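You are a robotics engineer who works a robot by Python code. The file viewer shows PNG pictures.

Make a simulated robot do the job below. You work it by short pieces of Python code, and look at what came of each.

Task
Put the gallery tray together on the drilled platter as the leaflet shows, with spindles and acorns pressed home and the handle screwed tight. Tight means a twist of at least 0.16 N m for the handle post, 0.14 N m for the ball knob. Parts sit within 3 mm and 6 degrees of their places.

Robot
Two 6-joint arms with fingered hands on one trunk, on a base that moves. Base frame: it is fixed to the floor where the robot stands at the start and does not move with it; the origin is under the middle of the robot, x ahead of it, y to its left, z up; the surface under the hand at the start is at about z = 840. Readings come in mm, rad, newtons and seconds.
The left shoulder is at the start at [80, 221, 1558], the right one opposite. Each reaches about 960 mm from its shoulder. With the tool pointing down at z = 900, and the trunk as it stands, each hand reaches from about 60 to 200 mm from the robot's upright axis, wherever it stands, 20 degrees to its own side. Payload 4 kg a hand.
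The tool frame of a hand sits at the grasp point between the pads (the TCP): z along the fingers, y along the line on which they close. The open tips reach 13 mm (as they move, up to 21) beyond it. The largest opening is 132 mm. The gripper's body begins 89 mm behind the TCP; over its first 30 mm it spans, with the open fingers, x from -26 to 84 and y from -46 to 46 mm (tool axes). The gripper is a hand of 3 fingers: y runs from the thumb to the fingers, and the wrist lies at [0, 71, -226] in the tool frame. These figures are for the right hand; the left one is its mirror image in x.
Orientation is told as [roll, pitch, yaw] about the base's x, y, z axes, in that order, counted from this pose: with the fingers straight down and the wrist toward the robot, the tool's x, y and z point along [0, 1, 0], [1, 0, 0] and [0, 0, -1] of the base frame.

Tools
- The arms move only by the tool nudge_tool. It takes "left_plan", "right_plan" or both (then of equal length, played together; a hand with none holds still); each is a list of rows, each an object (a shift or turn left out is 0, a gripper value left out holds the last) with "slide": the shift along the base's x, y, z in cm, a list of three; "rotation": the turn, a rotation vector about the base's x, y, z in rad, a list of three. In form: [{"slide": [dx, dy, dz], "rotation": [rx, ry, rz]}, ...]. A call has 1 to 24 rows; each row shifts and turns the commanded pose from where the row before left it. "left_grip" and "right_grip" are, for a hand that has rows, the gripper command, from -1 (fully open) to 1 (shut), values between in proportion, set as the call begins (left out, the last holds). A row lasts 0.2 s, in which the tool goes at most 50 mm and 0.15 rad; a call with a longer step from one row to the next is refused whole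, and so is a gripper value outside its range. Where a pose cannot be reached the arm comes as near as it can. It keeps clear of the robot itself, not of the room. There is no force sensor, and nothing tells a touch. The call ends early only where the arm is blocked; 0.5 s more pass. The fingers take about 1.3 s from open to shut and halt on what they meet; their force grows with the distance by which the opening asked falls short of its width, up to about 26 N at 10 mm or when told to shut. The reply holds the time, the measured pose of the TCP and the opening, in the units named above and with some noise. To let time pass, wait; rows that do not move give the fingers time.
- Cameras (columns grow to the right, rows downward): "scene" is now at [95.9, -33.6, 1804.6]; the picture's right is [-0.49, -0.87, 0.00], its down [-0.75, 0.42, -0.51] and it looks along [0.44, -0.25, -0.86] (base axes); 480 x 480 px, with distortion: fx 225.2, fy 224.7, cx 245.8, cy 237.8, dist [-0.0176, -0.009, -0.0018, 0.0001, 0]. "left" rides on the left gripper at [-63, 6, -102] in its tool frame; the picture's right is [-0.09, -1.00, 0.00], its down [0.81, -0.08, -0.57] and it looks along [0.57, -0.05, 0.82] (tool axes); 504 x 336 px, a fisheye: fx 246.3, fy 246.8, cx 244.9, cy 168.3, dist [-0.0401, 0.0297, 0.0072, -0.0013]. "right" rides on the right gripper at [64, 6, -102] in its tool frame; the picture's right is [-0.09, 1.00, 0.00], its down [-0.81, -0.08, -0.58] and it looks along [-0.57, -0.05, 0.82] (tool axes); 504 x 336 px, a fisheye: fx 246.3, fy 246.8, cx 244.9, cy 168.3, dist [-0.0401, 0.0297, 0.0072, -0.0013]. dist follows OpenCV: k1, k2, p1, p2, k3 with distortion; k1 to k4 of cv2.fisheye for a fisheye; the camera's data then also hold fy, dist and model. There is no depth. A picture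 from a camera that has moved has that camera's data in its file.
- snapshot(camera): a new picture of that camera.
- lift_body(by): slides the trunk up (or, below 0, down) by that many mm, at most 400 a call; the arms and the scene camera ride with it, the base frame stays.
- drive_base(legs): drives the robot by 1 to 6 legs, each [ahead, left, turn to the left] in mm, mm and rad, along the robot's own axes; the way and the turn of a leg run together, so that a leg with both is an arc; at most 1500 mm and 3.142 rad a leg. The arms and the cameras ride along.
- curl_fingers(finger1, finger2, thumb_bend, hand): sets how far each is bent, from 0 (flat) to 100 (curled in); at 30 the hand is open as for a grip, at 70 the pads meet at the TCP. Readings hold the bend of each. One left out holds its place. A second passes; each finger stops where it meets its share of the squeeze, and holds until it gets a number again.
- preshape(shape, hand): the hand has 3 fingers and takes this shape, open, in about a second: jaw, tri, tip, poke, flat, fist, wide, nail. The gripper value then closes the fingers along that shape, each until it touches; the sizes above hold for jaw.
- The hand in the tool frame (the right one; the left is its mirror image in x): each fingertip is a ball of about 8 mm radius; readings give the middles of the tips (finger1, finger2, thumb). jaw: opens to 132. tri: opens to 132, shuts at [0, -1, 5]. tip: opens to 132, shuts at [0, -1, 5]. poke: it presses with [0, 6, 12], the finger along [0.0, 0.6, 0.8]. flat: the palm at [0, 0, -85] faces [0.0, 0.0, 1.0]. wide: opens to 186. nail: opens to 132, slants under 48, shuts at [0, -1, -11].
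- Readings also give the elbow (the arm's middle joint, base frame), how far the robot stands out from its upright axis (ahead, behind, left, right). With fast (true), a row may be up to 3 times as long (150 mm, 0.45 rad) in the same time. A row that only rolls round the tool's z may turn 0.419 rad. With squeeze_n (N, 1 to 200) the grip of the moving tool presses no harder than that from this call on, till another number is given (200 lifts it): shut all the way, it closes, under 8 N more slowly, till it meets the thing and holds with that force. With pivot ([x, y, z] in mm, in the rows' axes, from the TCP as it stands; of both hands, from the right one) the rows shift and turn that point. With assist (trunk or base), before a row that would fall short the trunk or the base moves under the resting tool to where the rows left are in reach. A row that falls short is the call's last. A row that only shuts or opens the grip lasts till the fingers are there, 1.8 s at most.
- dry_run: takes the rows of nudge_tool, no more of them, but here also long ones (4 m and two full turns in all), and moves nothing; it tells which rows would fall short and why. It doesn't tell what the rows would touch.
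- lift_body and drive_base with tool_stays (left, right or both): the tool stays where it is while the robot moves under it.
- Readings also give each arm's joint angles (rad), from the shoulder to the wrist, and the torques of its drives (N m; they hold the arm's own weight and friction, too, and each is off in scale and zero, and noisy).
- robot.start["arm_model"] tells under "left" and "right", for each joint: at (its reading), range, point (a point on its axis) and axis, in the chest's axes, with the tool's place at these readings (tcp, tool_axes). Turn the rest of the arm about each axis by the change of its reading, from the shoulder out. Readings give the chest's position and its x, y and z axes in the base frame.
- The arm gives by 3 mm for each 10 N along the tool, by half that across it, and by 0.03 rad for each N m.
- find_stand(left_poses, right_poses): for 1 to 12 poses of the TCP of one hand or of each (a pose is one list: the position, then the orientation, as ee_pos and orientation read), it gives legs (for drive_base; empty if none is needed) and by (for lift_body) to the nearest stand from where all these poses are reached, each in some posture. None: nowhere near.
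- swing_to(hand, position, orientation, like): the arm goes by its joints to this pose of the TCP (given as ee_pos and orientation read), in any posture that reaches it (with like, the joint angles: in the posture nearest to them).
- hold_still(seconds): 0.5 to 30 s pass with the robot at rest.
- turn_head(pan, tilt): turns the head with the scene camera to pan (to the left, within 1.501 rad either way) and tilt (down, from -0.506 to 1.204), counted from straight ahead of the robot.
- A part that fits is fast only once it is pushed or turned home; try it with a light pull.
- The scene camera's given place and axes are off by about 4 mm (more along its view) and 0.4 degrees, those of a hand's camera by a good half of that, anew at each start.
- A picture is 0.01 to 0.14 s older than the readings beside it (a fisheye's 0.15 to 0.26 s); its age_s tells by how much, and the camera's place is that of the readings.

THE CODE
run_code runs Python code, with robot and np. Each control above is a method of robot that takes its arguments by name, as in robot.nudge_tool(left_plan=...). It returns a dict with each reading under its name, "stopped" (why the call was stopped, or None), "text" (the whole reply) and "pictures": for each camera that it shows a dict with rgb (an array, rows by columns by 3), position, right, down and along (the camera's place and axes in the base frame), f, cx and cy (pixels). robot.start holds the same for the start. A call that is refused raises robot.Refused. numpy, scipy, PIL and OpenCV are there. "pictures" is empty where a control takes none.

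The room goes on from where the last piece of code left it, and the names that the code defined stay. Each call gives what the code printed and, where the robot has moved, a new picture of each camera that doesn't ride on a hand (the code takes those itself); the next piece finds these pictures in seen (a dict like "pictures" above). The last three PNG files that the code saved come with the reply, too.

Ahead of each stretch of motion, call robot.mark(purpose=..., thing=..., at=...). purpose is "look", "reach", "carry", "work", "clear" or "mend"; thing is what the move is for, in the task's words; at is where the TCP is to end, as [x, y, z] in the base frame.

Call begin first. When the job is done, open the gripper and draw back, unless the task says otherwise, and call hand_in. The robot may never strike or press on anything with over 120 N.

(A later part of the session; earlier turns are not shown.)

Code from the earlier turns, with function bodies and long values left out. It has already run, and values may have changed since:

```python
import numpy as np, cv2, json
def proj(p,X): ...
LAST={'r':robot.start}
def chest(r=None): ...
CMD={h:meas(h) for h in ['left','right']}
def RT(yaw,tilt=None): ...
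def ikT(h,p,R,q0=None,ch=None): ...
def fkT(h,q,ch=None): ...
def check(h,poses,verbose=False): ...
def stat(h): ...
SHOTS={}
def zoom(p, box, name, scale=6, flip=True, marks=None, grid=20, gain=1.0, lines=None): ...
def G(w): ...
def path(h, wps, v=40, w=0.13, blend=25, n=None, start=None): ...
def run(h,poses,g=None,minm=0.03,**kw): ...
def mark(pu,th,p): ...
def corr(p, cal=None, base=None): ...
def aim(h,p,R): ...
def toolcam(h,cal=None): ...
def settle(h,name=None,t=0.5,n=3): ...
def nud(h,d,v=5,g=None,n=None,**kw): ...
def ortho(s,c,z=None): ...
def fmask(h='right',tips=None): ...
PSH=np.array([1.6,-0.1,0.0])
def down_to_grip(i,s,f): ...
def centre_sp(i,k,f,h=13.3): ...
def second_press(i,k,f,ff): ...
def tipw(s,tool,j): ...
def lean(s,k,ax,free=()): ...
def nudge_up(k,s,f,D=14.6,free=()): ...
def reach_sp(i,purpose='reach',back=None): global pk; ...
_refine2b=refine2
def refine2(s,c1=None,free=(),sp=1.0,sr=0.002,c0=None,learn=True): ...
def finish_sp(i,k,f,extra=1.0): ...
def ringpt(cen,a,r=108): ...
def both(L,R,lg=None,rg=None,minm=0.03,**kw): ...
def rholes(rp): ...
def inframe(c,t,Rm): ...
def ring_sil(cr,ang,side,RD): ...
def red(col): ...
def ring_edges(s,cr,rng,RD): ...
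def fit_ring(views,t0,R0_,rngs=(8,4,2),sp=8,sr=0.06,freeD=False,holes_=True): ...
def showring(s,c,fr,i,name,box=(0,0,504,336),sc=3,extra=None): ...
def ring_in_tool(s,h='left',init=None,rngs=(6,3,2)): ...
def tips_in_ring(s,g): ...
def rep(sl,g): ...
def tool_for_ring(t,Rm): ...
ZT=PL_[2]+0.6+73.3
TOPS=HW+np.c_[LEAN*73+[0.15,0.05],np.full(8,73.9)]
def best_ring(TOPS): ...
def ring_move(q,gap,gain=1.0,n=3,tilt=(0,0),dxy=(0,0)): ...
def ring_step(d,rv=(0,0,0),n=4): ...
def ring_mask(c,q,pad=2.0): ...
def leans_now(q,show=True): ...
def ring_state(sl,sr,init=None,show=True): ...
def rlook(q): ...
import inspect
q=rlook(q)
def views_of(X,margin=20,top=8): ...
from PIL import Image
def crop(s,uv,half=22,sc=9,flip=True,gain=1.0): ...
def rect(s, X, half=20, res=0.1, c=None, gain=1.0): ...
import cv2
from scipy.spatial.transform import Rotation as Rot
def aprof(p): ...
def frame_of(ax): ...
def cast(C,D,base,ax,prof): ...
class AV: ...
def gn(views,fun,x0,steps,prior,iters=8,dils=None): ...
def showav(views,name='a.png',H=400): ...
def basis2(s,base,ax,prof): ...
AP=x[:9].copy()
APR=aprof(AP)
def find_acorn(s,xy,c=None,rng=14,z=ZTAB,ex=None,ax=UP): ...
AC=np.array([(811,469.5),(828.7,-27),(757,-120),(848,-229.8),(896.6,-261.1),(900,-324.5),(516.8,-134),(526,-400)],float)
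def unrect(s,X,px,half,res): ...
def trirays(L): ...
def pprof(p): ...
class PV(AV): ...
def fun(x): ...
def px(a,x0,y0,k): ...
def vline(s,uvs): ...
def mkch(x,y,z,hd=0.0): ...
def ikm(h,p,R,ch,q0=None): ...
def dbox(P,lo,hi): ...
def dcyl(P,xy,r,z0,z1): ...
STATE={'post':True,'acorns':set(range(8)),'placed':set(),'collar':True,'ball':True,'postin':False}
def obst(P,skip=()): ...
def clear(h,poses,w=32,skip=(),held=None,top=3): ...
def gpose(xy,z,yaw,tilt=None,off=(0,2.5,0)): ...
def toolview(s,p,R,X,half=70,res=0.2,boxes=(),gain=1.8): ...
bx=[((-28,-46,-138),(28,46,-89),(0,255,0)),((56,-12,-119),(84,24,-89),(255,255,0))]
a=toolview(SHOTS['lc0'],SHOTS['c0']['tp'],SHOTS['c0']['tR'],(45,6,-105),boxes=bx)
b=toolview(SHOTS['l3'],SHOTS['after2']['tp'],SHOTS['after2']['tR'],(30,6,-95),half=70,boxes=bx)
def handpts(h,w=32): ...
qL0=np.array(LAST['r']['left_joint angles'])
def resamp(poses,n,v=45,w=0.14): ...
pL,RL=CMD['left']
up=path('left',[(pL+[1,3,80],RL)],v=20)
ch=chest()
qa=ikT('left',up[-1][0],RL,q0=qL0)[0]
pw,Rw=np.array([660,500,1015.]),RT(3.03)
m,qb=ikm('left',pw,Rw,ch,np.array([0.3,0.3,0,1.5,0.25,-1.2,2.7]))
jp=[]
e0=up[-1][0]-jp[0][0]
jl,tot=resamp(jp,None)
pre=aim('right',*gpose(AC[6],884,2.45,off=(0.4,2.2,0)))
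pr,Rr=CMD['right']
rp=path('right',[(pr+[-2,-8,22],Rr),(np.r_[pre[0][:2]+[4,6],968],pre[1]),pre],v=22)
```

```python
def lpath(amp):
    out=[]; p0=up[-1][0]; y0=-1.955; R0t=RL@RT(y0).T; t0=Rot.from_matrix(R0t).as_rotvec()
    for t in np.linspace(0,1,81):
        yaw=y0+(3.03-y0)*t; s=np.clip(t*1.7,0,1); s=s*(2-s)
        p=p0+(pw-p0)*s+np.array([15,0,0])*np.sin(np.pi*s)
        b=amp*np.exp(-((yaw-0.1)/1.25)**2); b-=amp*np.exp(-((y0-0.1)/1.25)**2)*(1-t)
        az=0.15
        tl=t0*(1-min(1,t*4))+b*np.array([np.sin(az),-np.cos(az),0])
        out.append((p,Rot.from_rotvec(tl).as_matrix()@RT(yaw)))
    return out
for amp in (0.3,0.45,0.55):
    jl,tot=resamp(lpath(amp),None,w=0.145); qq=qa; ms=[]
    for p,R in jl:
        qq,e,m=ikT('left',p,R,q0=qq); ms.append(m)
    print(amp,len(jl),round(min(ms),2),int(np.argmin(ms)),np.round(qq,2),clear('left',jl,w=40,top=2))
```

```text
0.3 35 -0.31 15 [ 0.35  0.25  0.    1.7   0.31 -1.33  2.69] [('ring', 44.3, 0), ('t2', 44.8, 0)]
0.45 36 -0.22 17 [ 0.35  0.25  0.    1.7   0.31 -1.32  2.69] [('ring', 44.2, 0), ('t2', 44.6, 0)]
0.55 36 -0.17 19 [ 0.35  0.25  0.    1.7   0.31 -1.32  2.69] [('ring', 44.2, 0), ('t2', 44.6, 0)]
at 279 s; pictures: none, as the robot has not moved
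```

```python
pw=np.array([660,500,1000.])
def lpath(amp,wd,dz):
    out=[]; p0=up[-1][0]; y0=-1.955; R0t=RL@RT(y0).T; t0=Rot.from_matrix(R0t).as_rotvec()
    for t in np.linspace(0,1,81):
        yaw=y0+(3.03-y0)*t; s=np.clip(t*1.7,0,1); s=s*(2-s)
        p=p0+(pw-p0)*s+np.array([45,0,0])*np.sin(np.pi*t)+[0,0,dz*np.sin(np.pi*t)**2]
        g=lambda y: np.exp(-((y-0.3)/wd)**2)
        b=amp*(g(yaw)-g(y0)*(1-t)-g(3.03)*t)
        az=0.25
        tl=t0*(1-min(1,t*4))+b*np.array([np.sin(az),-np.cos(az),0])
        out.append((p,Rot.from_rotvec(tl).as_matrix()@RT(yaw)))
    return out
for amp,wd,dz in ((0.55,1.6,-40),(0.65,1.6,-40),(0.75,1.6,-40),(0.7,1.8,-50)):
    jl,tot=resamp(lpath(amp,wd,dz),None,w=0.145); qq=qa; ms=[]
    for p,R in jl:
        qq,e,m=ikT('left',p,R,q0=qq); ms.append(m)
    print(amp,len(jl),round(min(ms),2),int(np.argmin(ms)),np.round(qq,2),clear('left',jl,w=40,top=3))
```

```text
0.55 36 -0.02 7 [ 0.35  0.24  0.    1.67  0.31 -1.29  2.68] [('ring', 42.3, 0), ('t2', 42.7, 0), ('t1', 44.7, 0)]
0.65 36 0.0 6 [ 0.35  0.24  0.    1.67  0.31 -1.29  2.68] [('ring', 42.2, 0), ('t2', 42.7, 0), ('t1', 44.7, 0)]
0.75 36 0.02 6 [ 0.35  0.24  0.    1.67  0.31 -1.29  2.68] [('ring', 42.2, 0), ('t2', 42.6, 0), ('t1', 44.8, 0)]
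0.7 36 0.02 6 [ 0.35  0.24  0.    1.67  0.31 -1.29  2.68] [('ring', 42.0, 0), ('t2', 42.4, 0), ('t1', 44.5, 0)]
at 279 s; pictures: none, as the robot has not moved
```

```python
ss=lambda x: (lambda u:u*u*(3-2*u))(np.clip(x,0,1))
def lpath(amp,dz):
    out=[]; p0=up[-1][0]; y0=-1.955; R0t=RL@RT(y0).T; t0=Rot.from_matrix(R0t).as_rotvec()
    for t in np.linspace(0,1,81):
        yaw=y0+(3.03-y0)*t; s=np.clip(t*1.7,0,1); s=s*(2-s)
        p=p0+(pw-p0)*s+np.array([60,0,0])*np.sin(np.pi*t)**0.7+[0,0,dz*np.sin(np.pi*t)**2]
        u=np.clip(t/0.3,0,1); b=amp*u*(2-u)*ss((1-t)/0.4)
        az=0.25*ss(t*2)
        tl=t0*(1-min(1,t*6))+b*np.array([np.sin(az),-np.cos(az),0])
        out.append((p,Rot.from_rotvec(tl).as_matrix()@RT(yaw)))
    return out
jl,tot=resamp(lpath(0.55,-40),None,w=0.14); qq=qa; ms=[]
for p,R in jl:
    qq,e,m=ikT('left',p,R,q0=qq); ms.append(m)
print(len(jl),np.round(ms,2),clear('left',jl,w=40,top=3))
LP=up+jl
if min(ms)>0.07:
    nL=len(LP); n1=min(24,nL-12) ; n1=max(n1,nL-24)
    rp=path('right',[(pr+[-2,-8,22],Rr),(np.r_[pre[0][:2]+[4,6],968],pre[1]),pre],v=22,n=14)
    rp=rp+[rp[-1]]*(n1-len(rp))
    mark('reach','acorn',pre[0])
    both(LP[:n1],rp,lg=None,rg=G(31))
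    LP=LP[n1:]
    s=settle('right','apre6'); stat('right'); stat('left')
    b,v,sc_=find_acorn(s,AC[6],rng=6); print(b,sc_,v.rms); showav([v],'b.png',H=300)
    zoom(s,(0,0,504,336),'a.png',scale=3)
```

```text
37 [0.18 0.18 0.18 0.18 0.18 0.18 0.18 0.18 0.17 0.16 0.15 0.13 0.12 0.11 0.11 0.11 0.12 0.13 0.15 0.17 0.2  0.24 0.28 0.31 0.34 0.38 0.41 0.44 0.47
 0.51 0.54 0.58 0.61 0.64 0.62 0.47 0.33] [('t1', 40.8, 0), ('ring', 40.9, 0), ('t2', 44.3, 0)]
right t 285.2 pos [ 518.5  -136.11  882.6 ] err [-0.97 -0.43 -2.53] [5. 4. 5.] w 32.4 q [-0.   -0.23  0.    1.86 -0.48 -1.1  -2.34] chest 1500.2
left t 285.2 pos [719.34 490.47 959.7 ] err [0.51 1.29 0.33] [ 2. -1. -2.] w 48.0 q [ 0.27  0.38  0.    1.37  0.14 -1.88  0.17] chest 1500.2
[ 517.06 -133.73  839.5 ] 0.851299 5.257083457401846
at 285 s; pictures: scene, b.png, a.png
```

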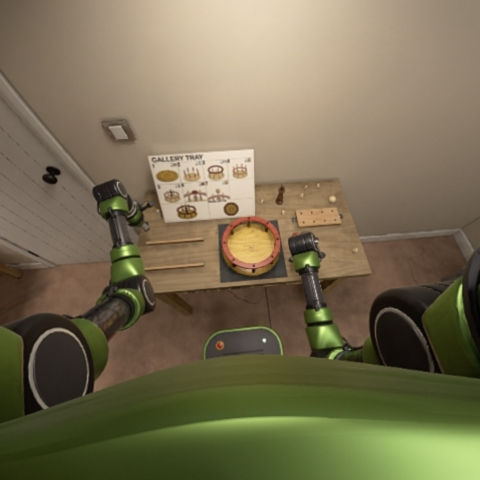

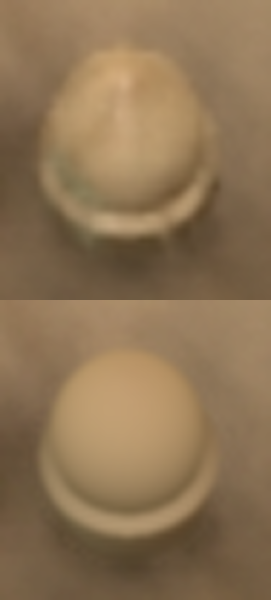

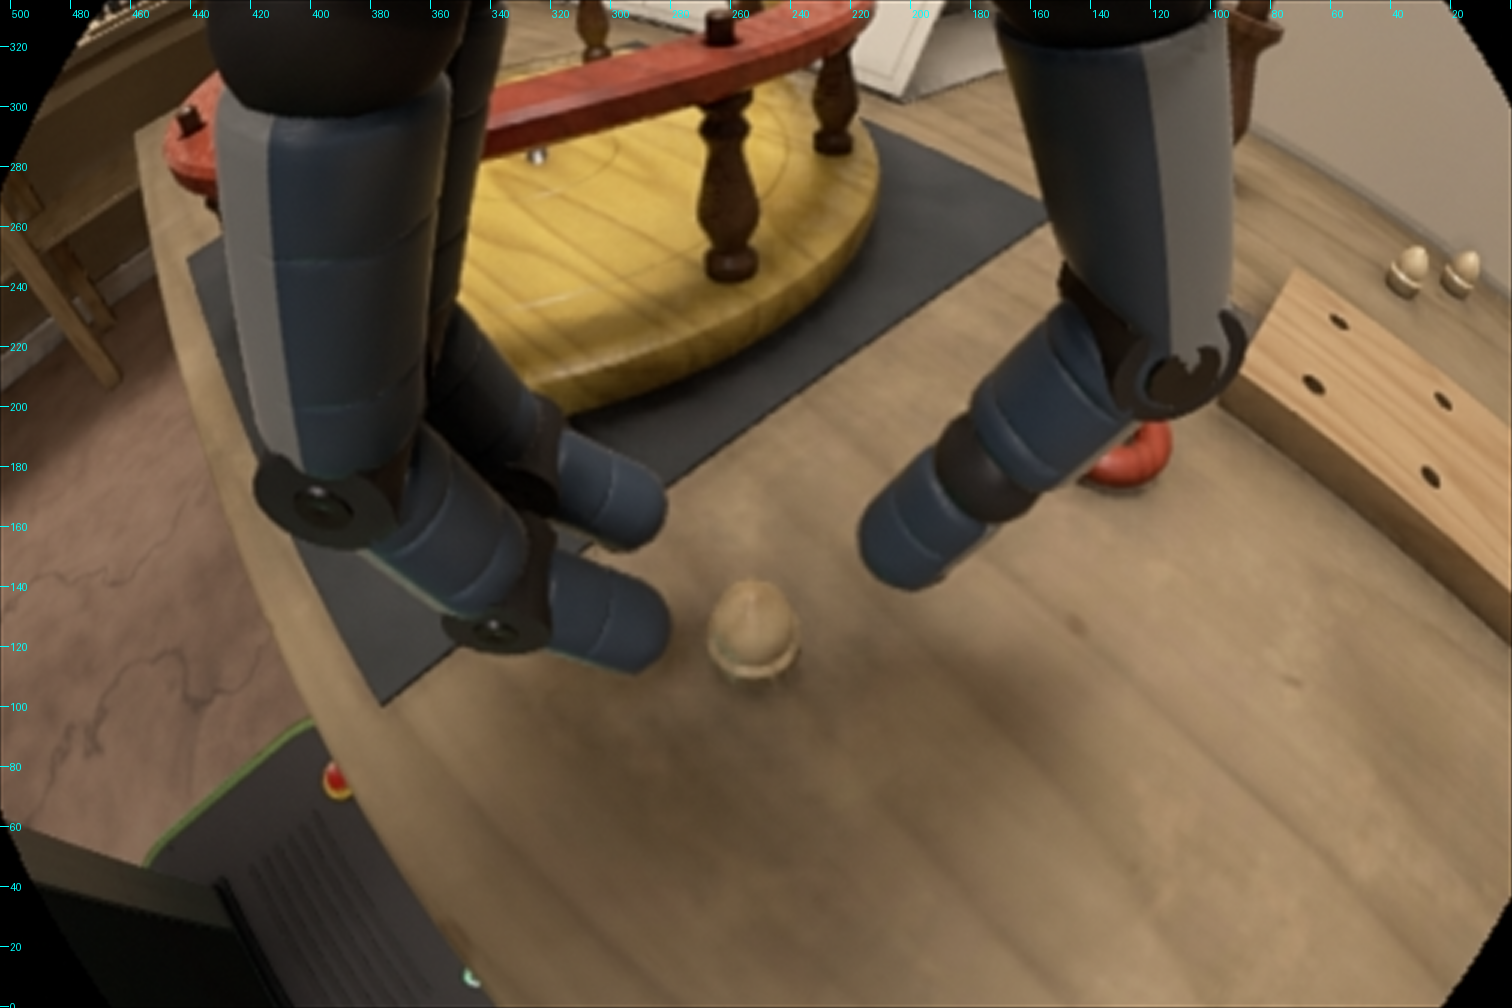

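```python
def actual(s):
    p,R=s['tool']; return (p+s['tp'])/2,R
def correct(h,s,p,R,gain=1.0):
    pa,Ra=actual(s); pc,Rc=CMD[h]
    dR=Rot.from_matrix(R@Ra.T).as_rotvec()
    return pc+(p-pa)*gain,Rot.from_rotvec(dR).as_matrix()@Rc
print(s['tool'][0],s['tp'])
tg=correct('right',s,*gpose(b,855.0,2.45,off=(0.4,2.2,0)))
rp=path('right',[tg],v=6)
rp=rp+[rp[-1]]*(len(LP)-len(rp))
mark('reach','acorn',tg[0])
both(LP,rp,lg=G(31))
s=settle('right','aat6'); stat('right'); stat('left')
b2,v,sc_=find_acorn(s,b,rng=3); pa,Ra=actual(s); print(b2,sc_,v.rms,'in tool',Ra.T@(b2-pa)); showav([v],'b.png',H=300)
zoom(s,(170,90,340,230),'a.png',scale=6,gain=1.3)
```

```text
[ 519.65 -134.82  884.14] [ 518.5  -136.11  882.6 ]
right t 290.1 pos [ 518.8  -134.01  855.1 ] err [-0.61  1.04 -1.66] [-1.  1.  9.] w 32.4 q [-0.02 -0.22  0.    1.77 -0.52 -1.05 -2.28] chest 1501.8
left t 290.1 pos [659.94 502.15 999.3 ] err [-0.06  2.15 -0.7 ] [ 4. -2. -1.] w 31.0 q [ 0.36  0.23  0.    1.69  0.31 -1.29  2.67] chest 1501.8
[ 516.33 -134.65  839.5 ] 0.744307 6.452726515186496 in tool [ 2.11  1.73 15.96]
at 290 s; pictures: scene, b.png, a.png
```

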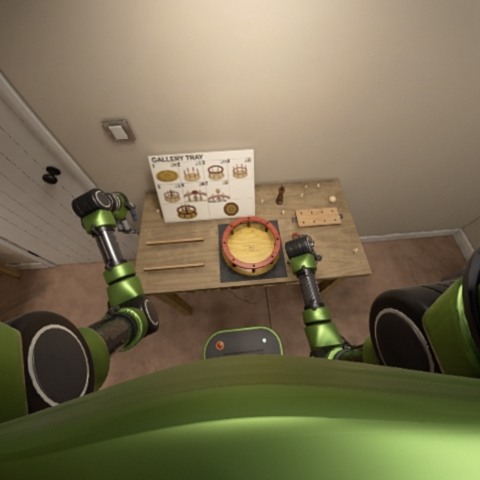

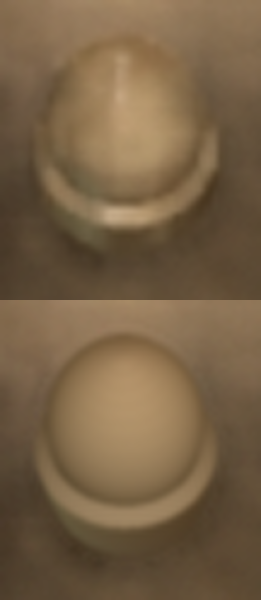

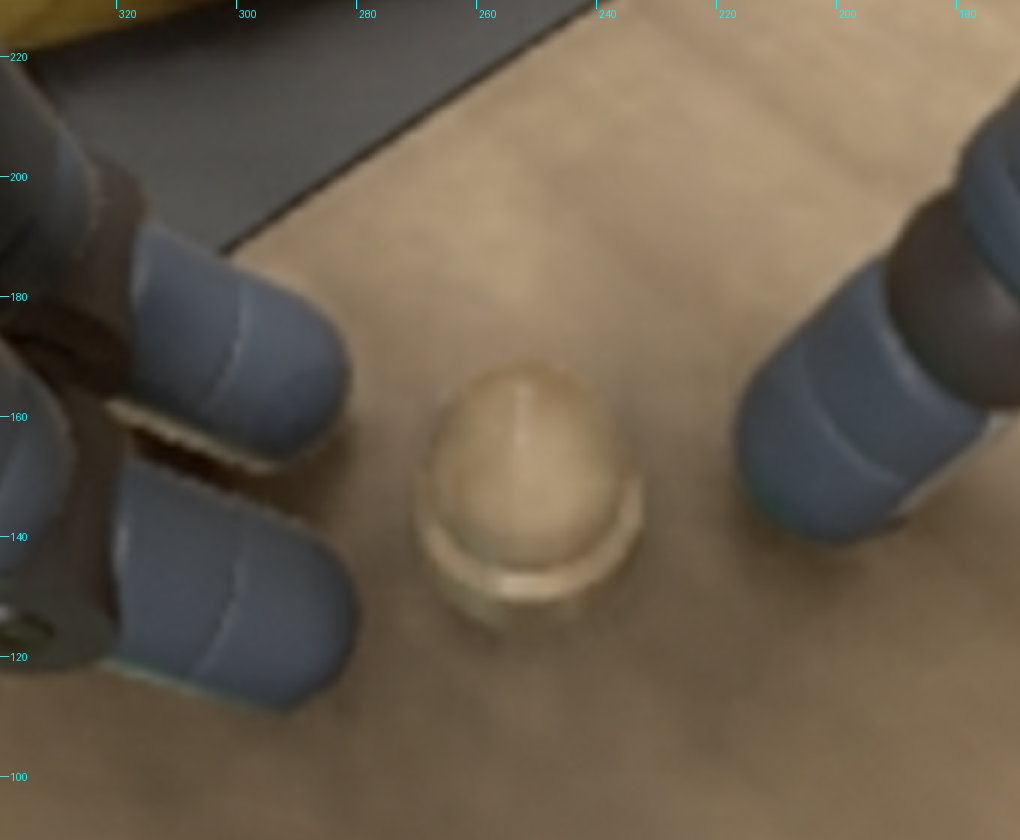

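```python
R=CMD['right'][1]
nud('right',R@np.array([1.0,0,0]),g=1,n=1)
s=settle('right','agrip6',t=0.6); stat('right'); print(s['tips'])
zoom(s,(170,90,340,230),'a.png',scale=6,gain=1.3)
fm=fmask('right',s['tips']); print(type(fm),getattr(fm,'shape',None))
```

```text
right t 291.6 pos [ 517.84 -135.46  856.5 ] err [-0.93  0.35 -0.26] [-1.  1.  9.] w 11.5 q [-0.01 -0.22  0.    1.77 -0.51 -1.05 -2.29] chest 1501.9
[[ 12.4  11.6   4.3]
 [-11.4  11.8   4.5]
 [ -0.4 -10.1   1.4]]
Traceback (most recent call last):
  File "code141", line 6, in <module>
    fm=fmask('right',s['tips']); print(type(fm),getattr(fm,'shape',None))
  File "code51", line 4, in fmask
    tc=toolcam(h); tips=np.array(tips if tips is not None else LAST['r'][h+'_fingertips']); i=int(np.argmax(tips[:2,0]*(1 if h=='right' else -1))); t=tips[i]
  File "code24", line 4, in toolcam
    t,Rc=mount(h); c={k:v for k,v in P[h].items() if k!='rgb'}; c.update(cam=h,position=t,right=Rc[:,0],down=Rc[:,1],along=Rc[:,2]); return corr(c,cal)
                                     ~^^^
IndexError: only integers, slices (`:`), ellipsis (`...`), numpy.newaxis (`None`) and integer or boolean arrays are valid indices
at 292 s; pictures: scene, a.png
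```

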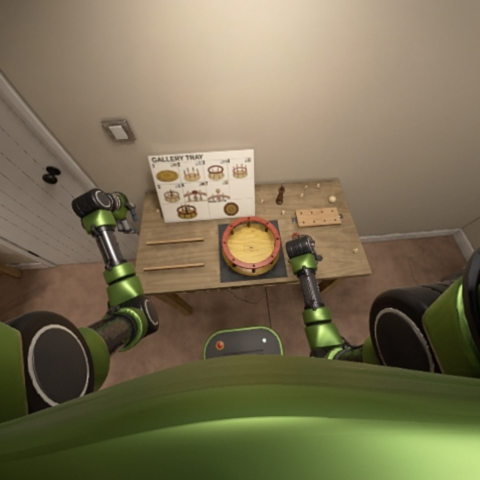

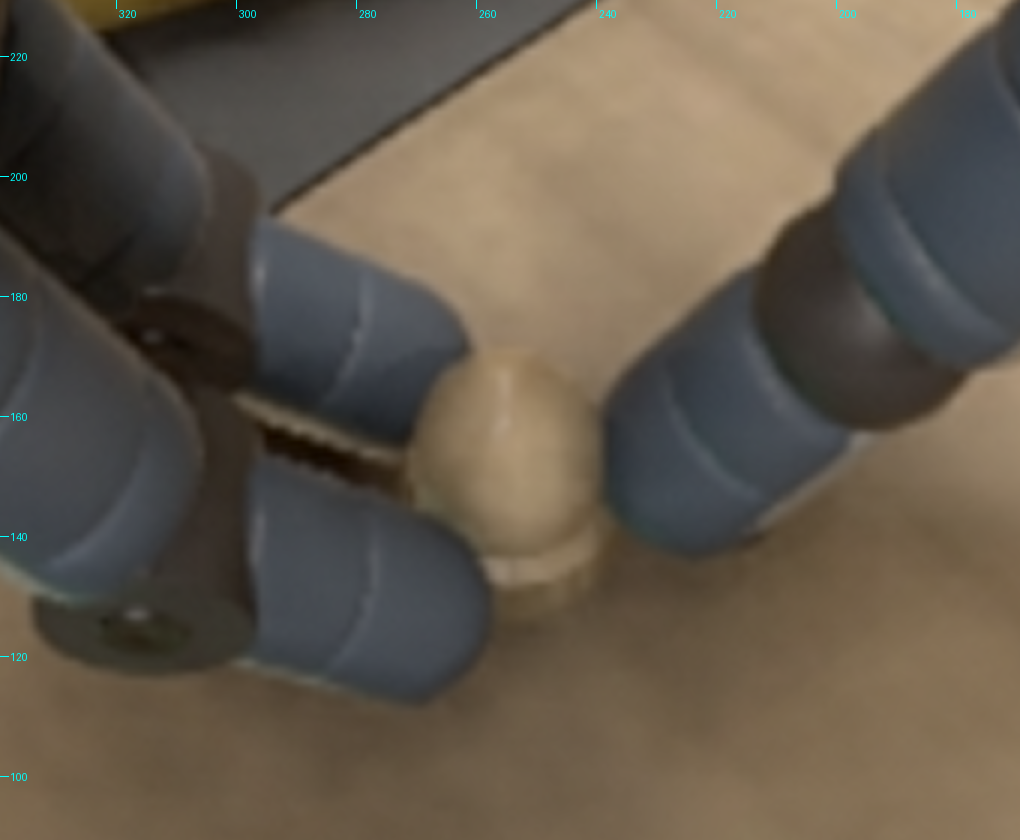

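```python
P={k:v for k,v in robot.start['pictures'].items()}
print(P.keys(),[k for k in P['right'] if k!='rgb'])
import types
used={}
def allnames(co):
    s=set(co.co_names)
    for k in co.co_consts:
        if isinstance(k,types.CodeType): s|=allnames(k)
    return s
import dis
def gl(co):
    s={i.argval for i in dis.get_instructions(co) if i.opname=='LOAD_GLOBAL'}
    for k in co.co_consts:
        if isinstance(k,types.CodeType): s|=gl(k)
    return s
for n_,f_ in list(globals().items()):
    if isinstance(f_,types.FunctionType) and f_.__code__.co_filename.startswith('code') and int(f_.__code__.co_filename[4:])<118:
        for g_ in gl(f_.__code__):
            if g_ in globals() and not isinstance(globals()[g_],(types.FunctionType,types.ModuleType,type)): used.setdefault(g_,[]).append(n_)
print(used)
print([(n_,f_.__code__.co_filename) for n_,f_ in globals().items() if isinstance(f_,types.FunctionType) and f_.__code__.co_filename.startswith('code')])
tc=toolcam('right'); print(tc['position'],tc['along'])
```

```text
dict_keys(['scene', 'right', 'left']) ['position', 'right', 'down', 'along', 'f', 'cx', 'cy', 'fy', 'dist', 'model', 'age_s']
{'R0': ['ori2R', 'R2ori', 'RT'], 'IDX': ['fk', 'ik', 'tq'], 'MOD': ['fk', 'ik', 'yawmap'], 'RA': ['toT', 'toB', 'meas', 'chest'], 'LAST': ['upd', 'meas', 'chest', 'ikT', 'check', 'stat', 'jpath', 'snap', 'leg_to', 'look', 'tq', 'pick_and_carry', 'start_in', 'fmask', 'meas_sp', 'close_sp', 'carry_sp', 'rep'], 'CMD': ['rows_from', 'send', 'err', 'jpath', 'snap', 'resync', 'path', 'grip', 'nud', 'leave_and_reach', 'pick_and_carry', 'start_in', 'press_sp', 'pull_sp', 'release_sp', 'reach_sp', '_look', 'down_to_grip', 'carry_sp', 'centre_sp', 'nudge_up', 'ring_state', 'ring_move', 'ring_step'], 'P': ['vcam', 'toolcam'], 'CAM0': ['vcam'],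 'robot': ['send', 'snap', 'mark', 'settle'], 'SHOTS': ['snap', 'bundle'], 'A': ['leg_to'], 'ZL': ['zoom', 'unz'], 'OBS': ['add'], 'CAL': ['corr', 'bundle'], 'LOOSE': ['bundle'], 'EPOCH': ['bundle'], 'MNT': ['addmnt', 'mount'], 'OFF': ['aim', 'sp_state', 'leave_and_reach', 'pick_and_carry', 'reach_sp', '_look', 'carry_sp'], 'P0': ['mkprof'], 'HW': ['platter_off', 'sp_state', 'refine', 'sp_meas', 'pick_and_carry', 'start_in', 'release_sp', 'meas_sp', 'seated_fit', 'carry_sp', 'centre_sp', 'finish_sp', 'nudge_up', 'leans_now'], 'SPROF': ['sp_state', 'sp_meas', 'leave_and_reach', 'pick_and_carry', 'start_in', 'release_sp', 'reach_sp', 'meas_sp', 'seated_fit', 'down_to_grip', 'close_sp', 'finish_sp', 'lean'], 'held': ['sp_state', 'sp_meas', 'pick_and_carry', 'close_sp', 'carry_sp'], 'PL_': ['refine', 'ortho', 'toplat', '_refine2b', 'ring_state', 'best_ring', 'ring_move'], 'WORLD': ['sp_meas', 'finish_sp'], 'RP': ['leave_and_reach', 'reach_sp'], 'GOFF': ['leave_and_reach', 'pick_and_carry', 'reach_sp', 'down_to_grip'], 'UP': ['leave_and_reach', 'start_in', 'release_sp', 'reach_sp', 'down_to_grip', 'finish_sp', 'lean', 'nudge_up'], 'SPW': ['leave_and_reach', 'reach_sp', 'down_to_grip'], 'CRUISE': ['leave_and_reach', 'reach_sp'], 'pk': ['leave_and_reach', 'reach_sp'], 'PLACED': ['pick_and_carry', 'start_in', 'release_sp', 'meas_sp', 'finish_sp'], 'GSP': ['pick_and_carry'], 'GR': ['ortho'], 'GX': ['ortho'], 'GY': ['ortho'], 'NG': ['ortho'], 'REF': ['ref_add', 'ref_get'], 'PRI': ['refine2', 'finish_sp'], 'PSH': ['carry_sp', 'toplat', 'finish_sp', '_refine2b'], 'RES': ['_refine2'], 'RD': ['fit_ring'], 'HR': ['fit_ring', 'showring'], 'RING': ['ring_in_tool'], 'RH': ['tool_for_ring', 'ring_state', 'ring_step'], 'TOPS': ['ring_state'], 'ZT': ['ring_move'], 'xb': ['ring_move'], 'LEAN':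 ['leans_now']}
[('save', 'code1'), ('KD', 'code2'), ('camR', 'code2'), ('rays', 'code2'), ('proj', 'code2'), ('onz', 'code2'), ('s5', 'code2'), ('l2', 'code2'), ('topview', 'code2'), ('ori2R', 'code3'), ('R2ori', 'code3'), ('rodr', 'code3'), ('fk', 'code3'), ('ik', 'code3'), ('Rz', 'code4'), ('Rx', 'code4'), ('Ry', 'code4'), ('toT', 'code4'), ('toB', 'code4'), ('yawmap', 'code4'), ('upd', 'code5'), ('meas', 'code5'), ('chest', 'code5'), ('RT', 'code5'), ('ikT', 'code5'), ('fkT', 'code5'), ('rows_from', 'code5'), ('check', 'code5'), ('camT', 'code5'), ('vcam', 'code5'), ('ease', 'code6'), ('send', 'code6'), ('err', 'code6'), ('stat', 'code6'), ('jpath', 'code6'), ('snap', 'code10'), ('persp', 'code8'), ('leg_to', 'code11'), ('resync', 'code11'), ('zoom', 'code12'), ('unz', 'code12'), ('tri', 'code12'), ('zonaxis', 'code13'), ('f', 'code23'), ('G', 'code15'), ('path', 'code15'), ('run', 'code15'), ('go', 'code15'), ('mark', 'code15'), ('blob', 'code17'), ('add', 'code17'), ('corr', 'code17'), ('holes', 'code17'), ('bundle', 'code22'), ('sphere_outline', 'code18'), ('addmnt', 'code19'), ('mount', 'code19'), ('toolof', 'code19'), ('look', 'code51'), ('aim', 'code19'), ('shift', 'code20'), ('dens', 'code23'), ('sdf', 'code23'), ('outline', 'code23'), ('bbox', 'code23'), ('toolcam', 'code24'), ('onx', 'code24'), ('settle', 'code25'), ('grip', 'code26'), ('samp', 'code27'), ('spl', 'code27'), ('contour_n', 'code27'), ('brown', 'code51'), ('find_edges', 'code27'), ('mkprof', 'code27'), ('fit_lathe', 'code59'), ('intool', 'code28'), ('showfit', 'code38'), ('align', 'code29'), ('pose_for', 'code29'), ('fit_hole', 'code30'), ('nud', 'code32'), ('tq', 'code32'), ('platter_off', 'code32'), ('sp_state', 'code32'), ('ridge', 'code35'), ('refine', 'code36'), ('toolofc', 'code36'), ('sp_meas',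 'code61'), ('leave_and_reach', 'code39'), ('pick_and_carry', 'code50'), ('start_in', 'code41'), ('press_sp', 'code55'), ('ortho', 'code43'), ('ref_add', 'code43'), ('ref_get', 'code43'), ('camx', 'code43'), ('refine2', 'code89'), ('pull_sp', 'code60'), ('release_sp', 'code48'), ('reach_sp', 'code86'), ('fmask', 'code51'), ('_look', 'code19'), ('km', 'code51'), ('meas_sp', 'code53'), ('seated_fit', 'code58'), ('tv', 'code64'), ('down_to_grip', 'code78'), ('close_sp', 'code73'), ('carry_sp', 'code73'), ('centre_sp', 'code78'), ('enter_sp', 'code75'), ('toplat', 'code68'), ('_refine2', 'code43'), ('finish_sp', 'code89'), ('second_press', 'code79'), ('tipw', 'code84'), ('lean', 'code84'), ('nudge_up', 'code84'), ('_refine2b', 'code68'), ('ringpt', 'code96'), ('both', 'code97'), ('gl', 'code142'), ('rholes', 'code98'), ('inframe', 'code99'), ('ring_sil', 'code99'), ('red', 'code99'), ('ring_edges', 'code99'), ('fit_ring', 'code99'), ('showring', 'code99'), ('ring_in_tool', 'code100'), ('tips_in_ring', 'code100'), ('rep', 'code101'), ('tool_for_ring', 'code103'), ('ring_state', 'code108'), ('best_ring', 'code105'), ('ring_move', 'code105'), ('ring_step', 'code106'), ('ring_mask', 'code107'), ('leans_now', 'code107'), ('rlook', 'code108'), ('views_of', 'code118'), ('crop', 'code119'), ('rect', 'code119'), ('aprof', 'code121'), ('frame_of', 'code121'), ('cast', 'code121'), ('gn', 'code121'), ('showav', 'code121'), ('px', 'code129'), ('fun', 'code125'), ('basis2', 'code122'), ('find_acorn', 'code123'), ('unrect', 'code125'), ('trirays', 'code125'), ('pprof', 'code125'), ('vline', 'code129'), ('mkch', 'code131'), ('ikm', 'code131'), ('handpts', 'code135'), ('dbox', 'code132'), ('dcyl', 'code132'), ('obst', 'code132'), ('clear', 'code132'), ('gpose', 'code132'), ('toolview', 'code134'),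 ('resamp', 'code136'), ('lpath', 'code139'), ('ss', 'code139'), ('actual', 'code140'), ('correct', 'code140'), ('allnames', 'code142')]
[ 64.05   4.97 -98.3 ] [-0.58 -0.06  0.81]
at 292 s; pictures: none, as the robot has not moved
```

```python
def capmask(s,grow=2.0,which=None):
    h=s['cam']; tc=toolcam(h); tips=np.array(s['tips']); m=np.zeros(s['rgb'].shape[:2],np.uint8)
    i1=int(np.argmax(tips[:2,0]*(1 if h=='right' else -1)))
    for i in (which or [i1,2]):
        t=tips[i]; dv=np.array([0,0.8 if i<2 else -0.68,-0.6 if i<2 else -0.73])
        for k in np.linspace(0,30,12):
            X=t+dv*k; uv=proj(tc,np.array([X]))[0]; r=(8+grow)/np.linalg.norm(X-tc['position'])*246
            cv2.circle(m,(int(uv[0]*8),int(uv[1]*8)),int(r*8),1,-1,shift=3)
    im=cv2.GaussianBlur(s.get('rgbf',s['rgb']).astype(np.float32),(0,0),0.6)
    fin=((im[...,0]-im[...,2])<0.16*im[...,0]+2)&(m>0)
    fin=cv2.morphologyEx(fin.astype(np.uint8),cv2.MORPH_CLOSE,np.ones((3,3),np.uint8))
    return cv2.dilate(fin,np.ones((3,3),np.uint8))>0
def axt(t): return np.array([t[0],t[1],-np.sqrt(1-t[0]**2-t[1]**2)])
class HV(AV):
    # acorn in the tool frame (acorn axis points along -z of the tool)
    pass
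def frame_of(ax):
    ax=np.array(ax,float); ax/=np.linalg.norm(ax)
    e1=np.cross([0,1,0],ax); e1/=np.linalg.norm(e1); return np.array([e1,np.cross(ax,e1),ax]).T
def held_acorn(shots,x0=(0,3.3,16.5,0,0),prior=(0.8,3,0.8,0.08,0.08),name='b.png',iters=7,start=None):
    if isinstance(shots,dict): shots=[shots]
    tc=toolcam(shots[0]['cam'])
    # parameters: x,y of the axis at grip height (12 mm over the base), z of the base, tilt
    def f(x):
        ax=axt(x[3:5]); return np.array([x[0],x[1],x[2]-12])-ax*12,ax
    b_,a_=f(np.array(x0,float))
    vs=[AV(s_,tc,b_,a_,APR,SS=2,sig=0.6,ex=capmask(s_),pad=9) for s_ in shots]
    x,sd=gn(vs,lambda x:[f(x)+(APR,)]*len(vs),x0,[0.2,0.2,0.2,0.015,0.015],prior,iters=iters)
    b_,a_=f(x)
    if name: showav(vs,name,H=330)
    return dict(base=b_,ax=a_,x=x,sd=sd,rms=[round(float(v.rms),1) for v in vs])
H_=held_acorn(s); print(H_)
```

```text
{'base': array([ 3.57,  3.61, 17.95]), 'ax': array([-0.25,  0.03, -0.97]), 'x': array([ 0.56,  3.94, 18.34, -0.25,  0.03]), 'sd': array([0.13, 0.07, 0.25, 0.02, 0.01]), 'rms': [7.4]}
at 292 s; pictures: b.png
```

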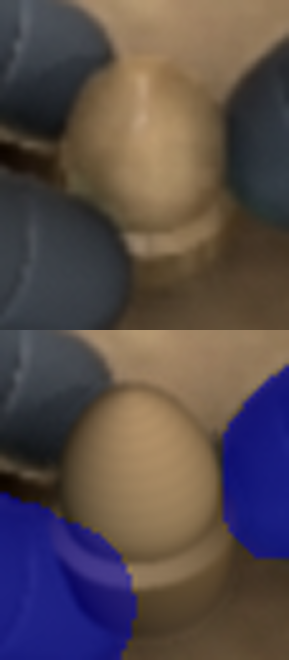

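```python
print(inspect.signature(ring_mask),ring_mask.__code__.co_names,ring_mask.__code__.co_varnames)
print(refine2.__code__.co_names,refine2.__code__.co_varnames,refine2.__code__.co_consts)
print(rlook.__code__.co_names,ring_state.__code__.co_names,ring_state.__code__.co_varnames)
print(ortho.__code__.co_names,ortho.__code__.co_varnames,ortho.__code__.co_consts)
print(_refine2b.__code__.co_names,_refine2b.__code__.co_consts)
TEN=np.array([np.r_[(np.array(q['t'])[:2]+ (Rot.from_rotvec([0,0,-0.0059]).as_matrix()@np.array([108*np.cos(k*np.pi/4),108*np.sin(k*np.pi/4),0]))[:2]),ZT] for k in range(8)])
print(np.round(TEN-TOPS,1).T, q['t'])
STATE['acorns'].discard(6)
def tenw(k): return TEN[k]-np.array([PSH[0],PSH[1],0])
R3=RT(2.7); hb=np.array([0,3.6,17.0])
hov=aim('right',tenw(3)+[0,0,24]-R3@hb,R3)
p,R=CMD['right']
rp=path('right',[(p+[0,0,25],R),(np.array([p[0]-8,p[1]+30,978]),R),(hov[0]+[0,-25,3],hov[1]),hov],v=38,blend=40)
print(len(rp),check('right',rp)[0],clear('right',rp,w=12,held=[[0,3.6,8,9.4]],top=4))
mark('carry','acorn',hov[0])
run('right',rp)
s=settle('right','ahov6',n=4); stat('right'); print(s['tips'])
zoom(s,(0,0,504,336),'a.png',scale=3)
zoom(s,(190,90,320,200),'b.png',scale=8,gain=1.3)
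```

```text
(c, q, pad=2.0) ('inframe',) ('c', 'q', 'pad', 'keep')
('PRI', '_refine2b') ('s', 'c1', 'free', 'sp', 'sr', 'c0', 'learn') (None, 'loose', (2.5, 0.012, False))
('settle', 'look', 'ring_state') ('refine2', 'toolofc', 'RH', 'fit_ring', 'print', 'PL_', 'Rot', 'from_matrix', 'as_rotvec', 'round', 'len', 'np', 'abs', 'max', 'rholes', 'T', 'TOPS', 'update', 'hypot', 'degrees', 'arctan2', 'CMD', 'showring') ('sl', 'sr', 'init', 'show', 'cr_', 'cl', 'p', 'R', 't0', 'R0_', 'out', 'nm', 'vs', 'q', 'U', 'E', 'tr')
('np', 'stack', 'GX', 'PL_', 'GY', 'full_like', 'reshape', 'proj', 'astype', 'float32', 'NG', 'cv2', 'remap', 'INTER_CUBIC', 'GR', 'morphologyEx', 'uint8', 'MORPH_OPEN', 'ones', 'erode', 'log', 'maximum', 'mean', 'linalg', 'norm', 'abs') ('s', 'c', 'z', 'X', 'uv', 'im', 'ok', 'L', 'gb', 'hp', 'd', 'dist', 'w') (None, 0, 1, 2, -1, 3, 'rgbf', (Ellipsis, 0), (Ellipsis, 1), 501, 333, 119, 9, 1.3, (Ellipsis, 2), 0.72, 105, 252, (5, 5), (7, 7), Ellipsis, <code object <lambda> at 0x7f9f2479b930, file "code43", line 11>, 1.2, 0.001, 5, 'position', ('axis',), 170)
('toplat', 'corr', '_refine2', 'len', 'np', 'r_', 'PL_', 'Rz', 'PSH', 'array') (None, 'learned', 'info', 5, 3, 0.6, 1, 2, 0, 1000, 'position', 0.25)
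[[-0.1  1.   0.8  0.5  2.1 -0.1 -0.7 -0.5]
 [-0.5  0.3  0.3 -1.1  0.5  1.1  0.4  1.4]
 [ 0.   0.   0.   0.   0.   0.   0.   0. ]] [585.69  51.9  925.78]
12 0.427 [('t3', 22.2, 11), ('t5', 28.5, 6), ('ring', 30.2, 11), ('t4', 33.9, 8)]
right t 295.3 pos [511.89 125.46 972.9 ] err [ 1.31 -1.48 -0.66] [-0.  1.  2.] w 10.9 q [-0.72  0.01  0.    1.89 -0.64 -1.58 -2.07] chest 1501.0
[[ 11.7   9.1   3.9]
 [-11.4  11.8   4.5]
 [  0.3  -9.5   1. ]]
at 295 s; pictures: scene, a.png, b.png
```

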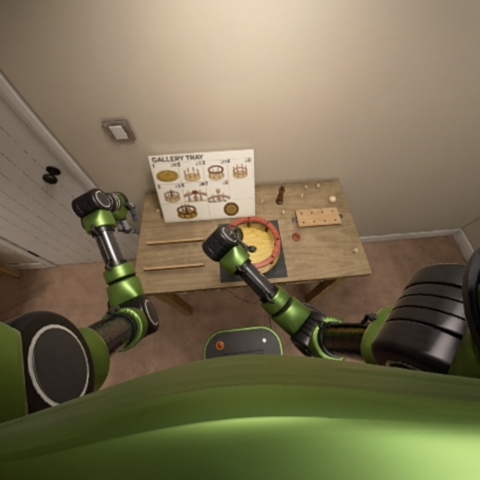

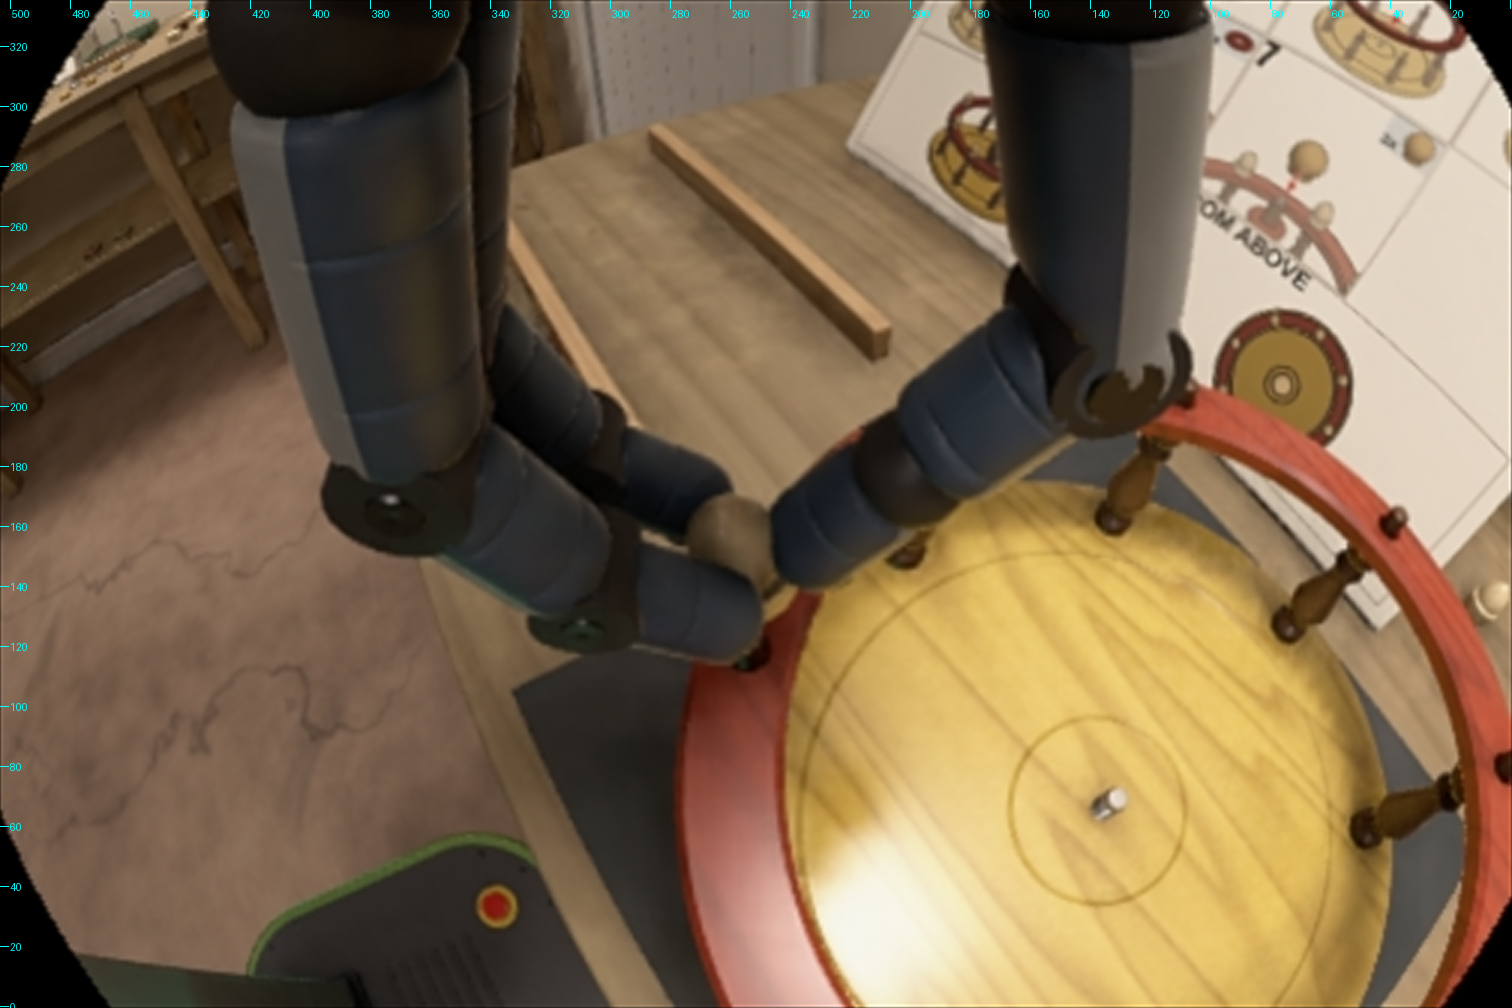

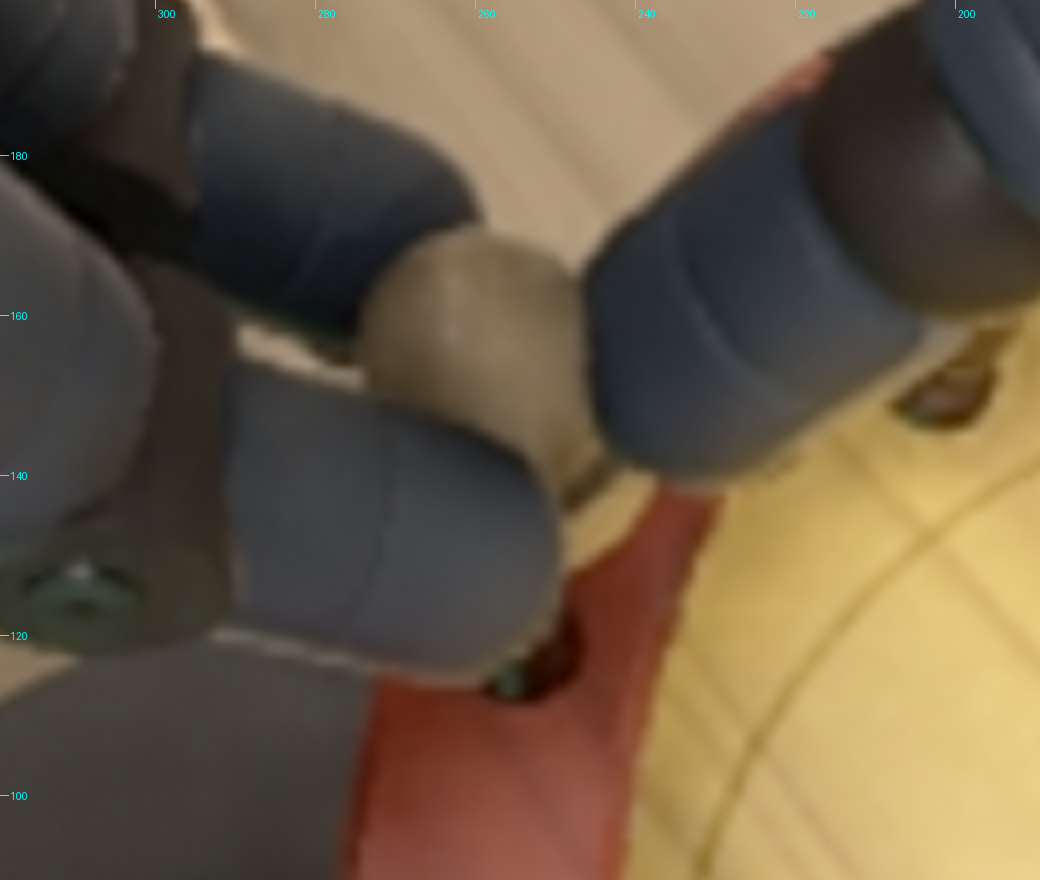

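```python
tc=toolcam('right')
def tipfit(s,tips0=None):
    return None
Hs=[]
for x0 in [(-1,6.3,16.5,0,0.15),(-2,6.3,15,-0.1,0.25)]:
    H_=held_acorn(s,x0=x0,prior=(1.5,3,2,0.2,0.2),iters=10,name='b.png' if not Hs else 'c.png'); print(H_); Hs.append(H_)
def showheld(s,H,name='a.png',box=(215,105,300,185),extra=None,gain=1.5,c=None):
    tc=c or toolcam(s['cam']); F=frame_of(H['ax']); th=np.linspace(0,6.2832,60); L=[]
    for z,r in [(0,AP[0]),(AP[2],AP[1]),(AP[3],AP[4])]:
        L.append(proj(tc,H['base']+np.stack([r*np.cos(th),r*np.sin(th),z+0*th],1)@F.T))
    pts=np.concatenate([H['base']+np.stack([r*np.cos(th),r*np.sin(th),z+0*th],1)@F.T for z,r in APR[4:]])
    hull=cv2.convexHull(proj(tc,pts).astype(np.float32))[:,0]; L.append(np.vstack([hull,hull[:1]]))
    k=11; im=s.get('rgbf',s['rgb'])[box[1]:box[3],box[0]:box[2]].astype(np.float32)
    im=np.clip(cv2.resize(im,None,fx=k,fy=k,interpolation=cv2.INTER_CUBIC)*gain,0,255).astype(np.uint8)
    for l,col in zip(L+(extra or []),[(0,255,255),(0,255,0),(255,255,0),(255,0,255)]+[(255,255,255)]*9):
        Q=((np.array(l)-[box[0],box[1]]+0.5)*k).astype(np.int32)
        for a,b in list(zip(Q[:-1],Q[1:]))[::2]: cv2.line(im,tuple(map(int,a)),tuple(map(int,b)),col,1)
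    im=im[::-1,::-1]
    if name: Image.fromarray(im).save(name)
    return im
Image.fromarray(np.hstack([showheld(s,H_,None) for H_ in Hs])).save('a.png')
```

```text
{'base': array([ 0.66,  4.  , 17.29]), 'ax': array([-0.1 ,  0.18, -0.98]), 'x': array([-0.49,  6.12, 17.53, -0.1 ,  0.18]), 'sd': array([0.14, 0.06, 0.25, 0.01, 0.01]), 'rms': [12.6]}
{'base': array([-2.84,  4.89, 18.28]), 'ax': array([ 0.03,  0.15, -0.99]), 'x': array([-2.49,  6.67, 18.42,  0.03,  0.15]), 'sd': array([0.23, 0.06, 0.31, 0.02, 0.01]), 'rms': [12.4]}
at 295 s; pictures: b.png, c.png, a.png
```

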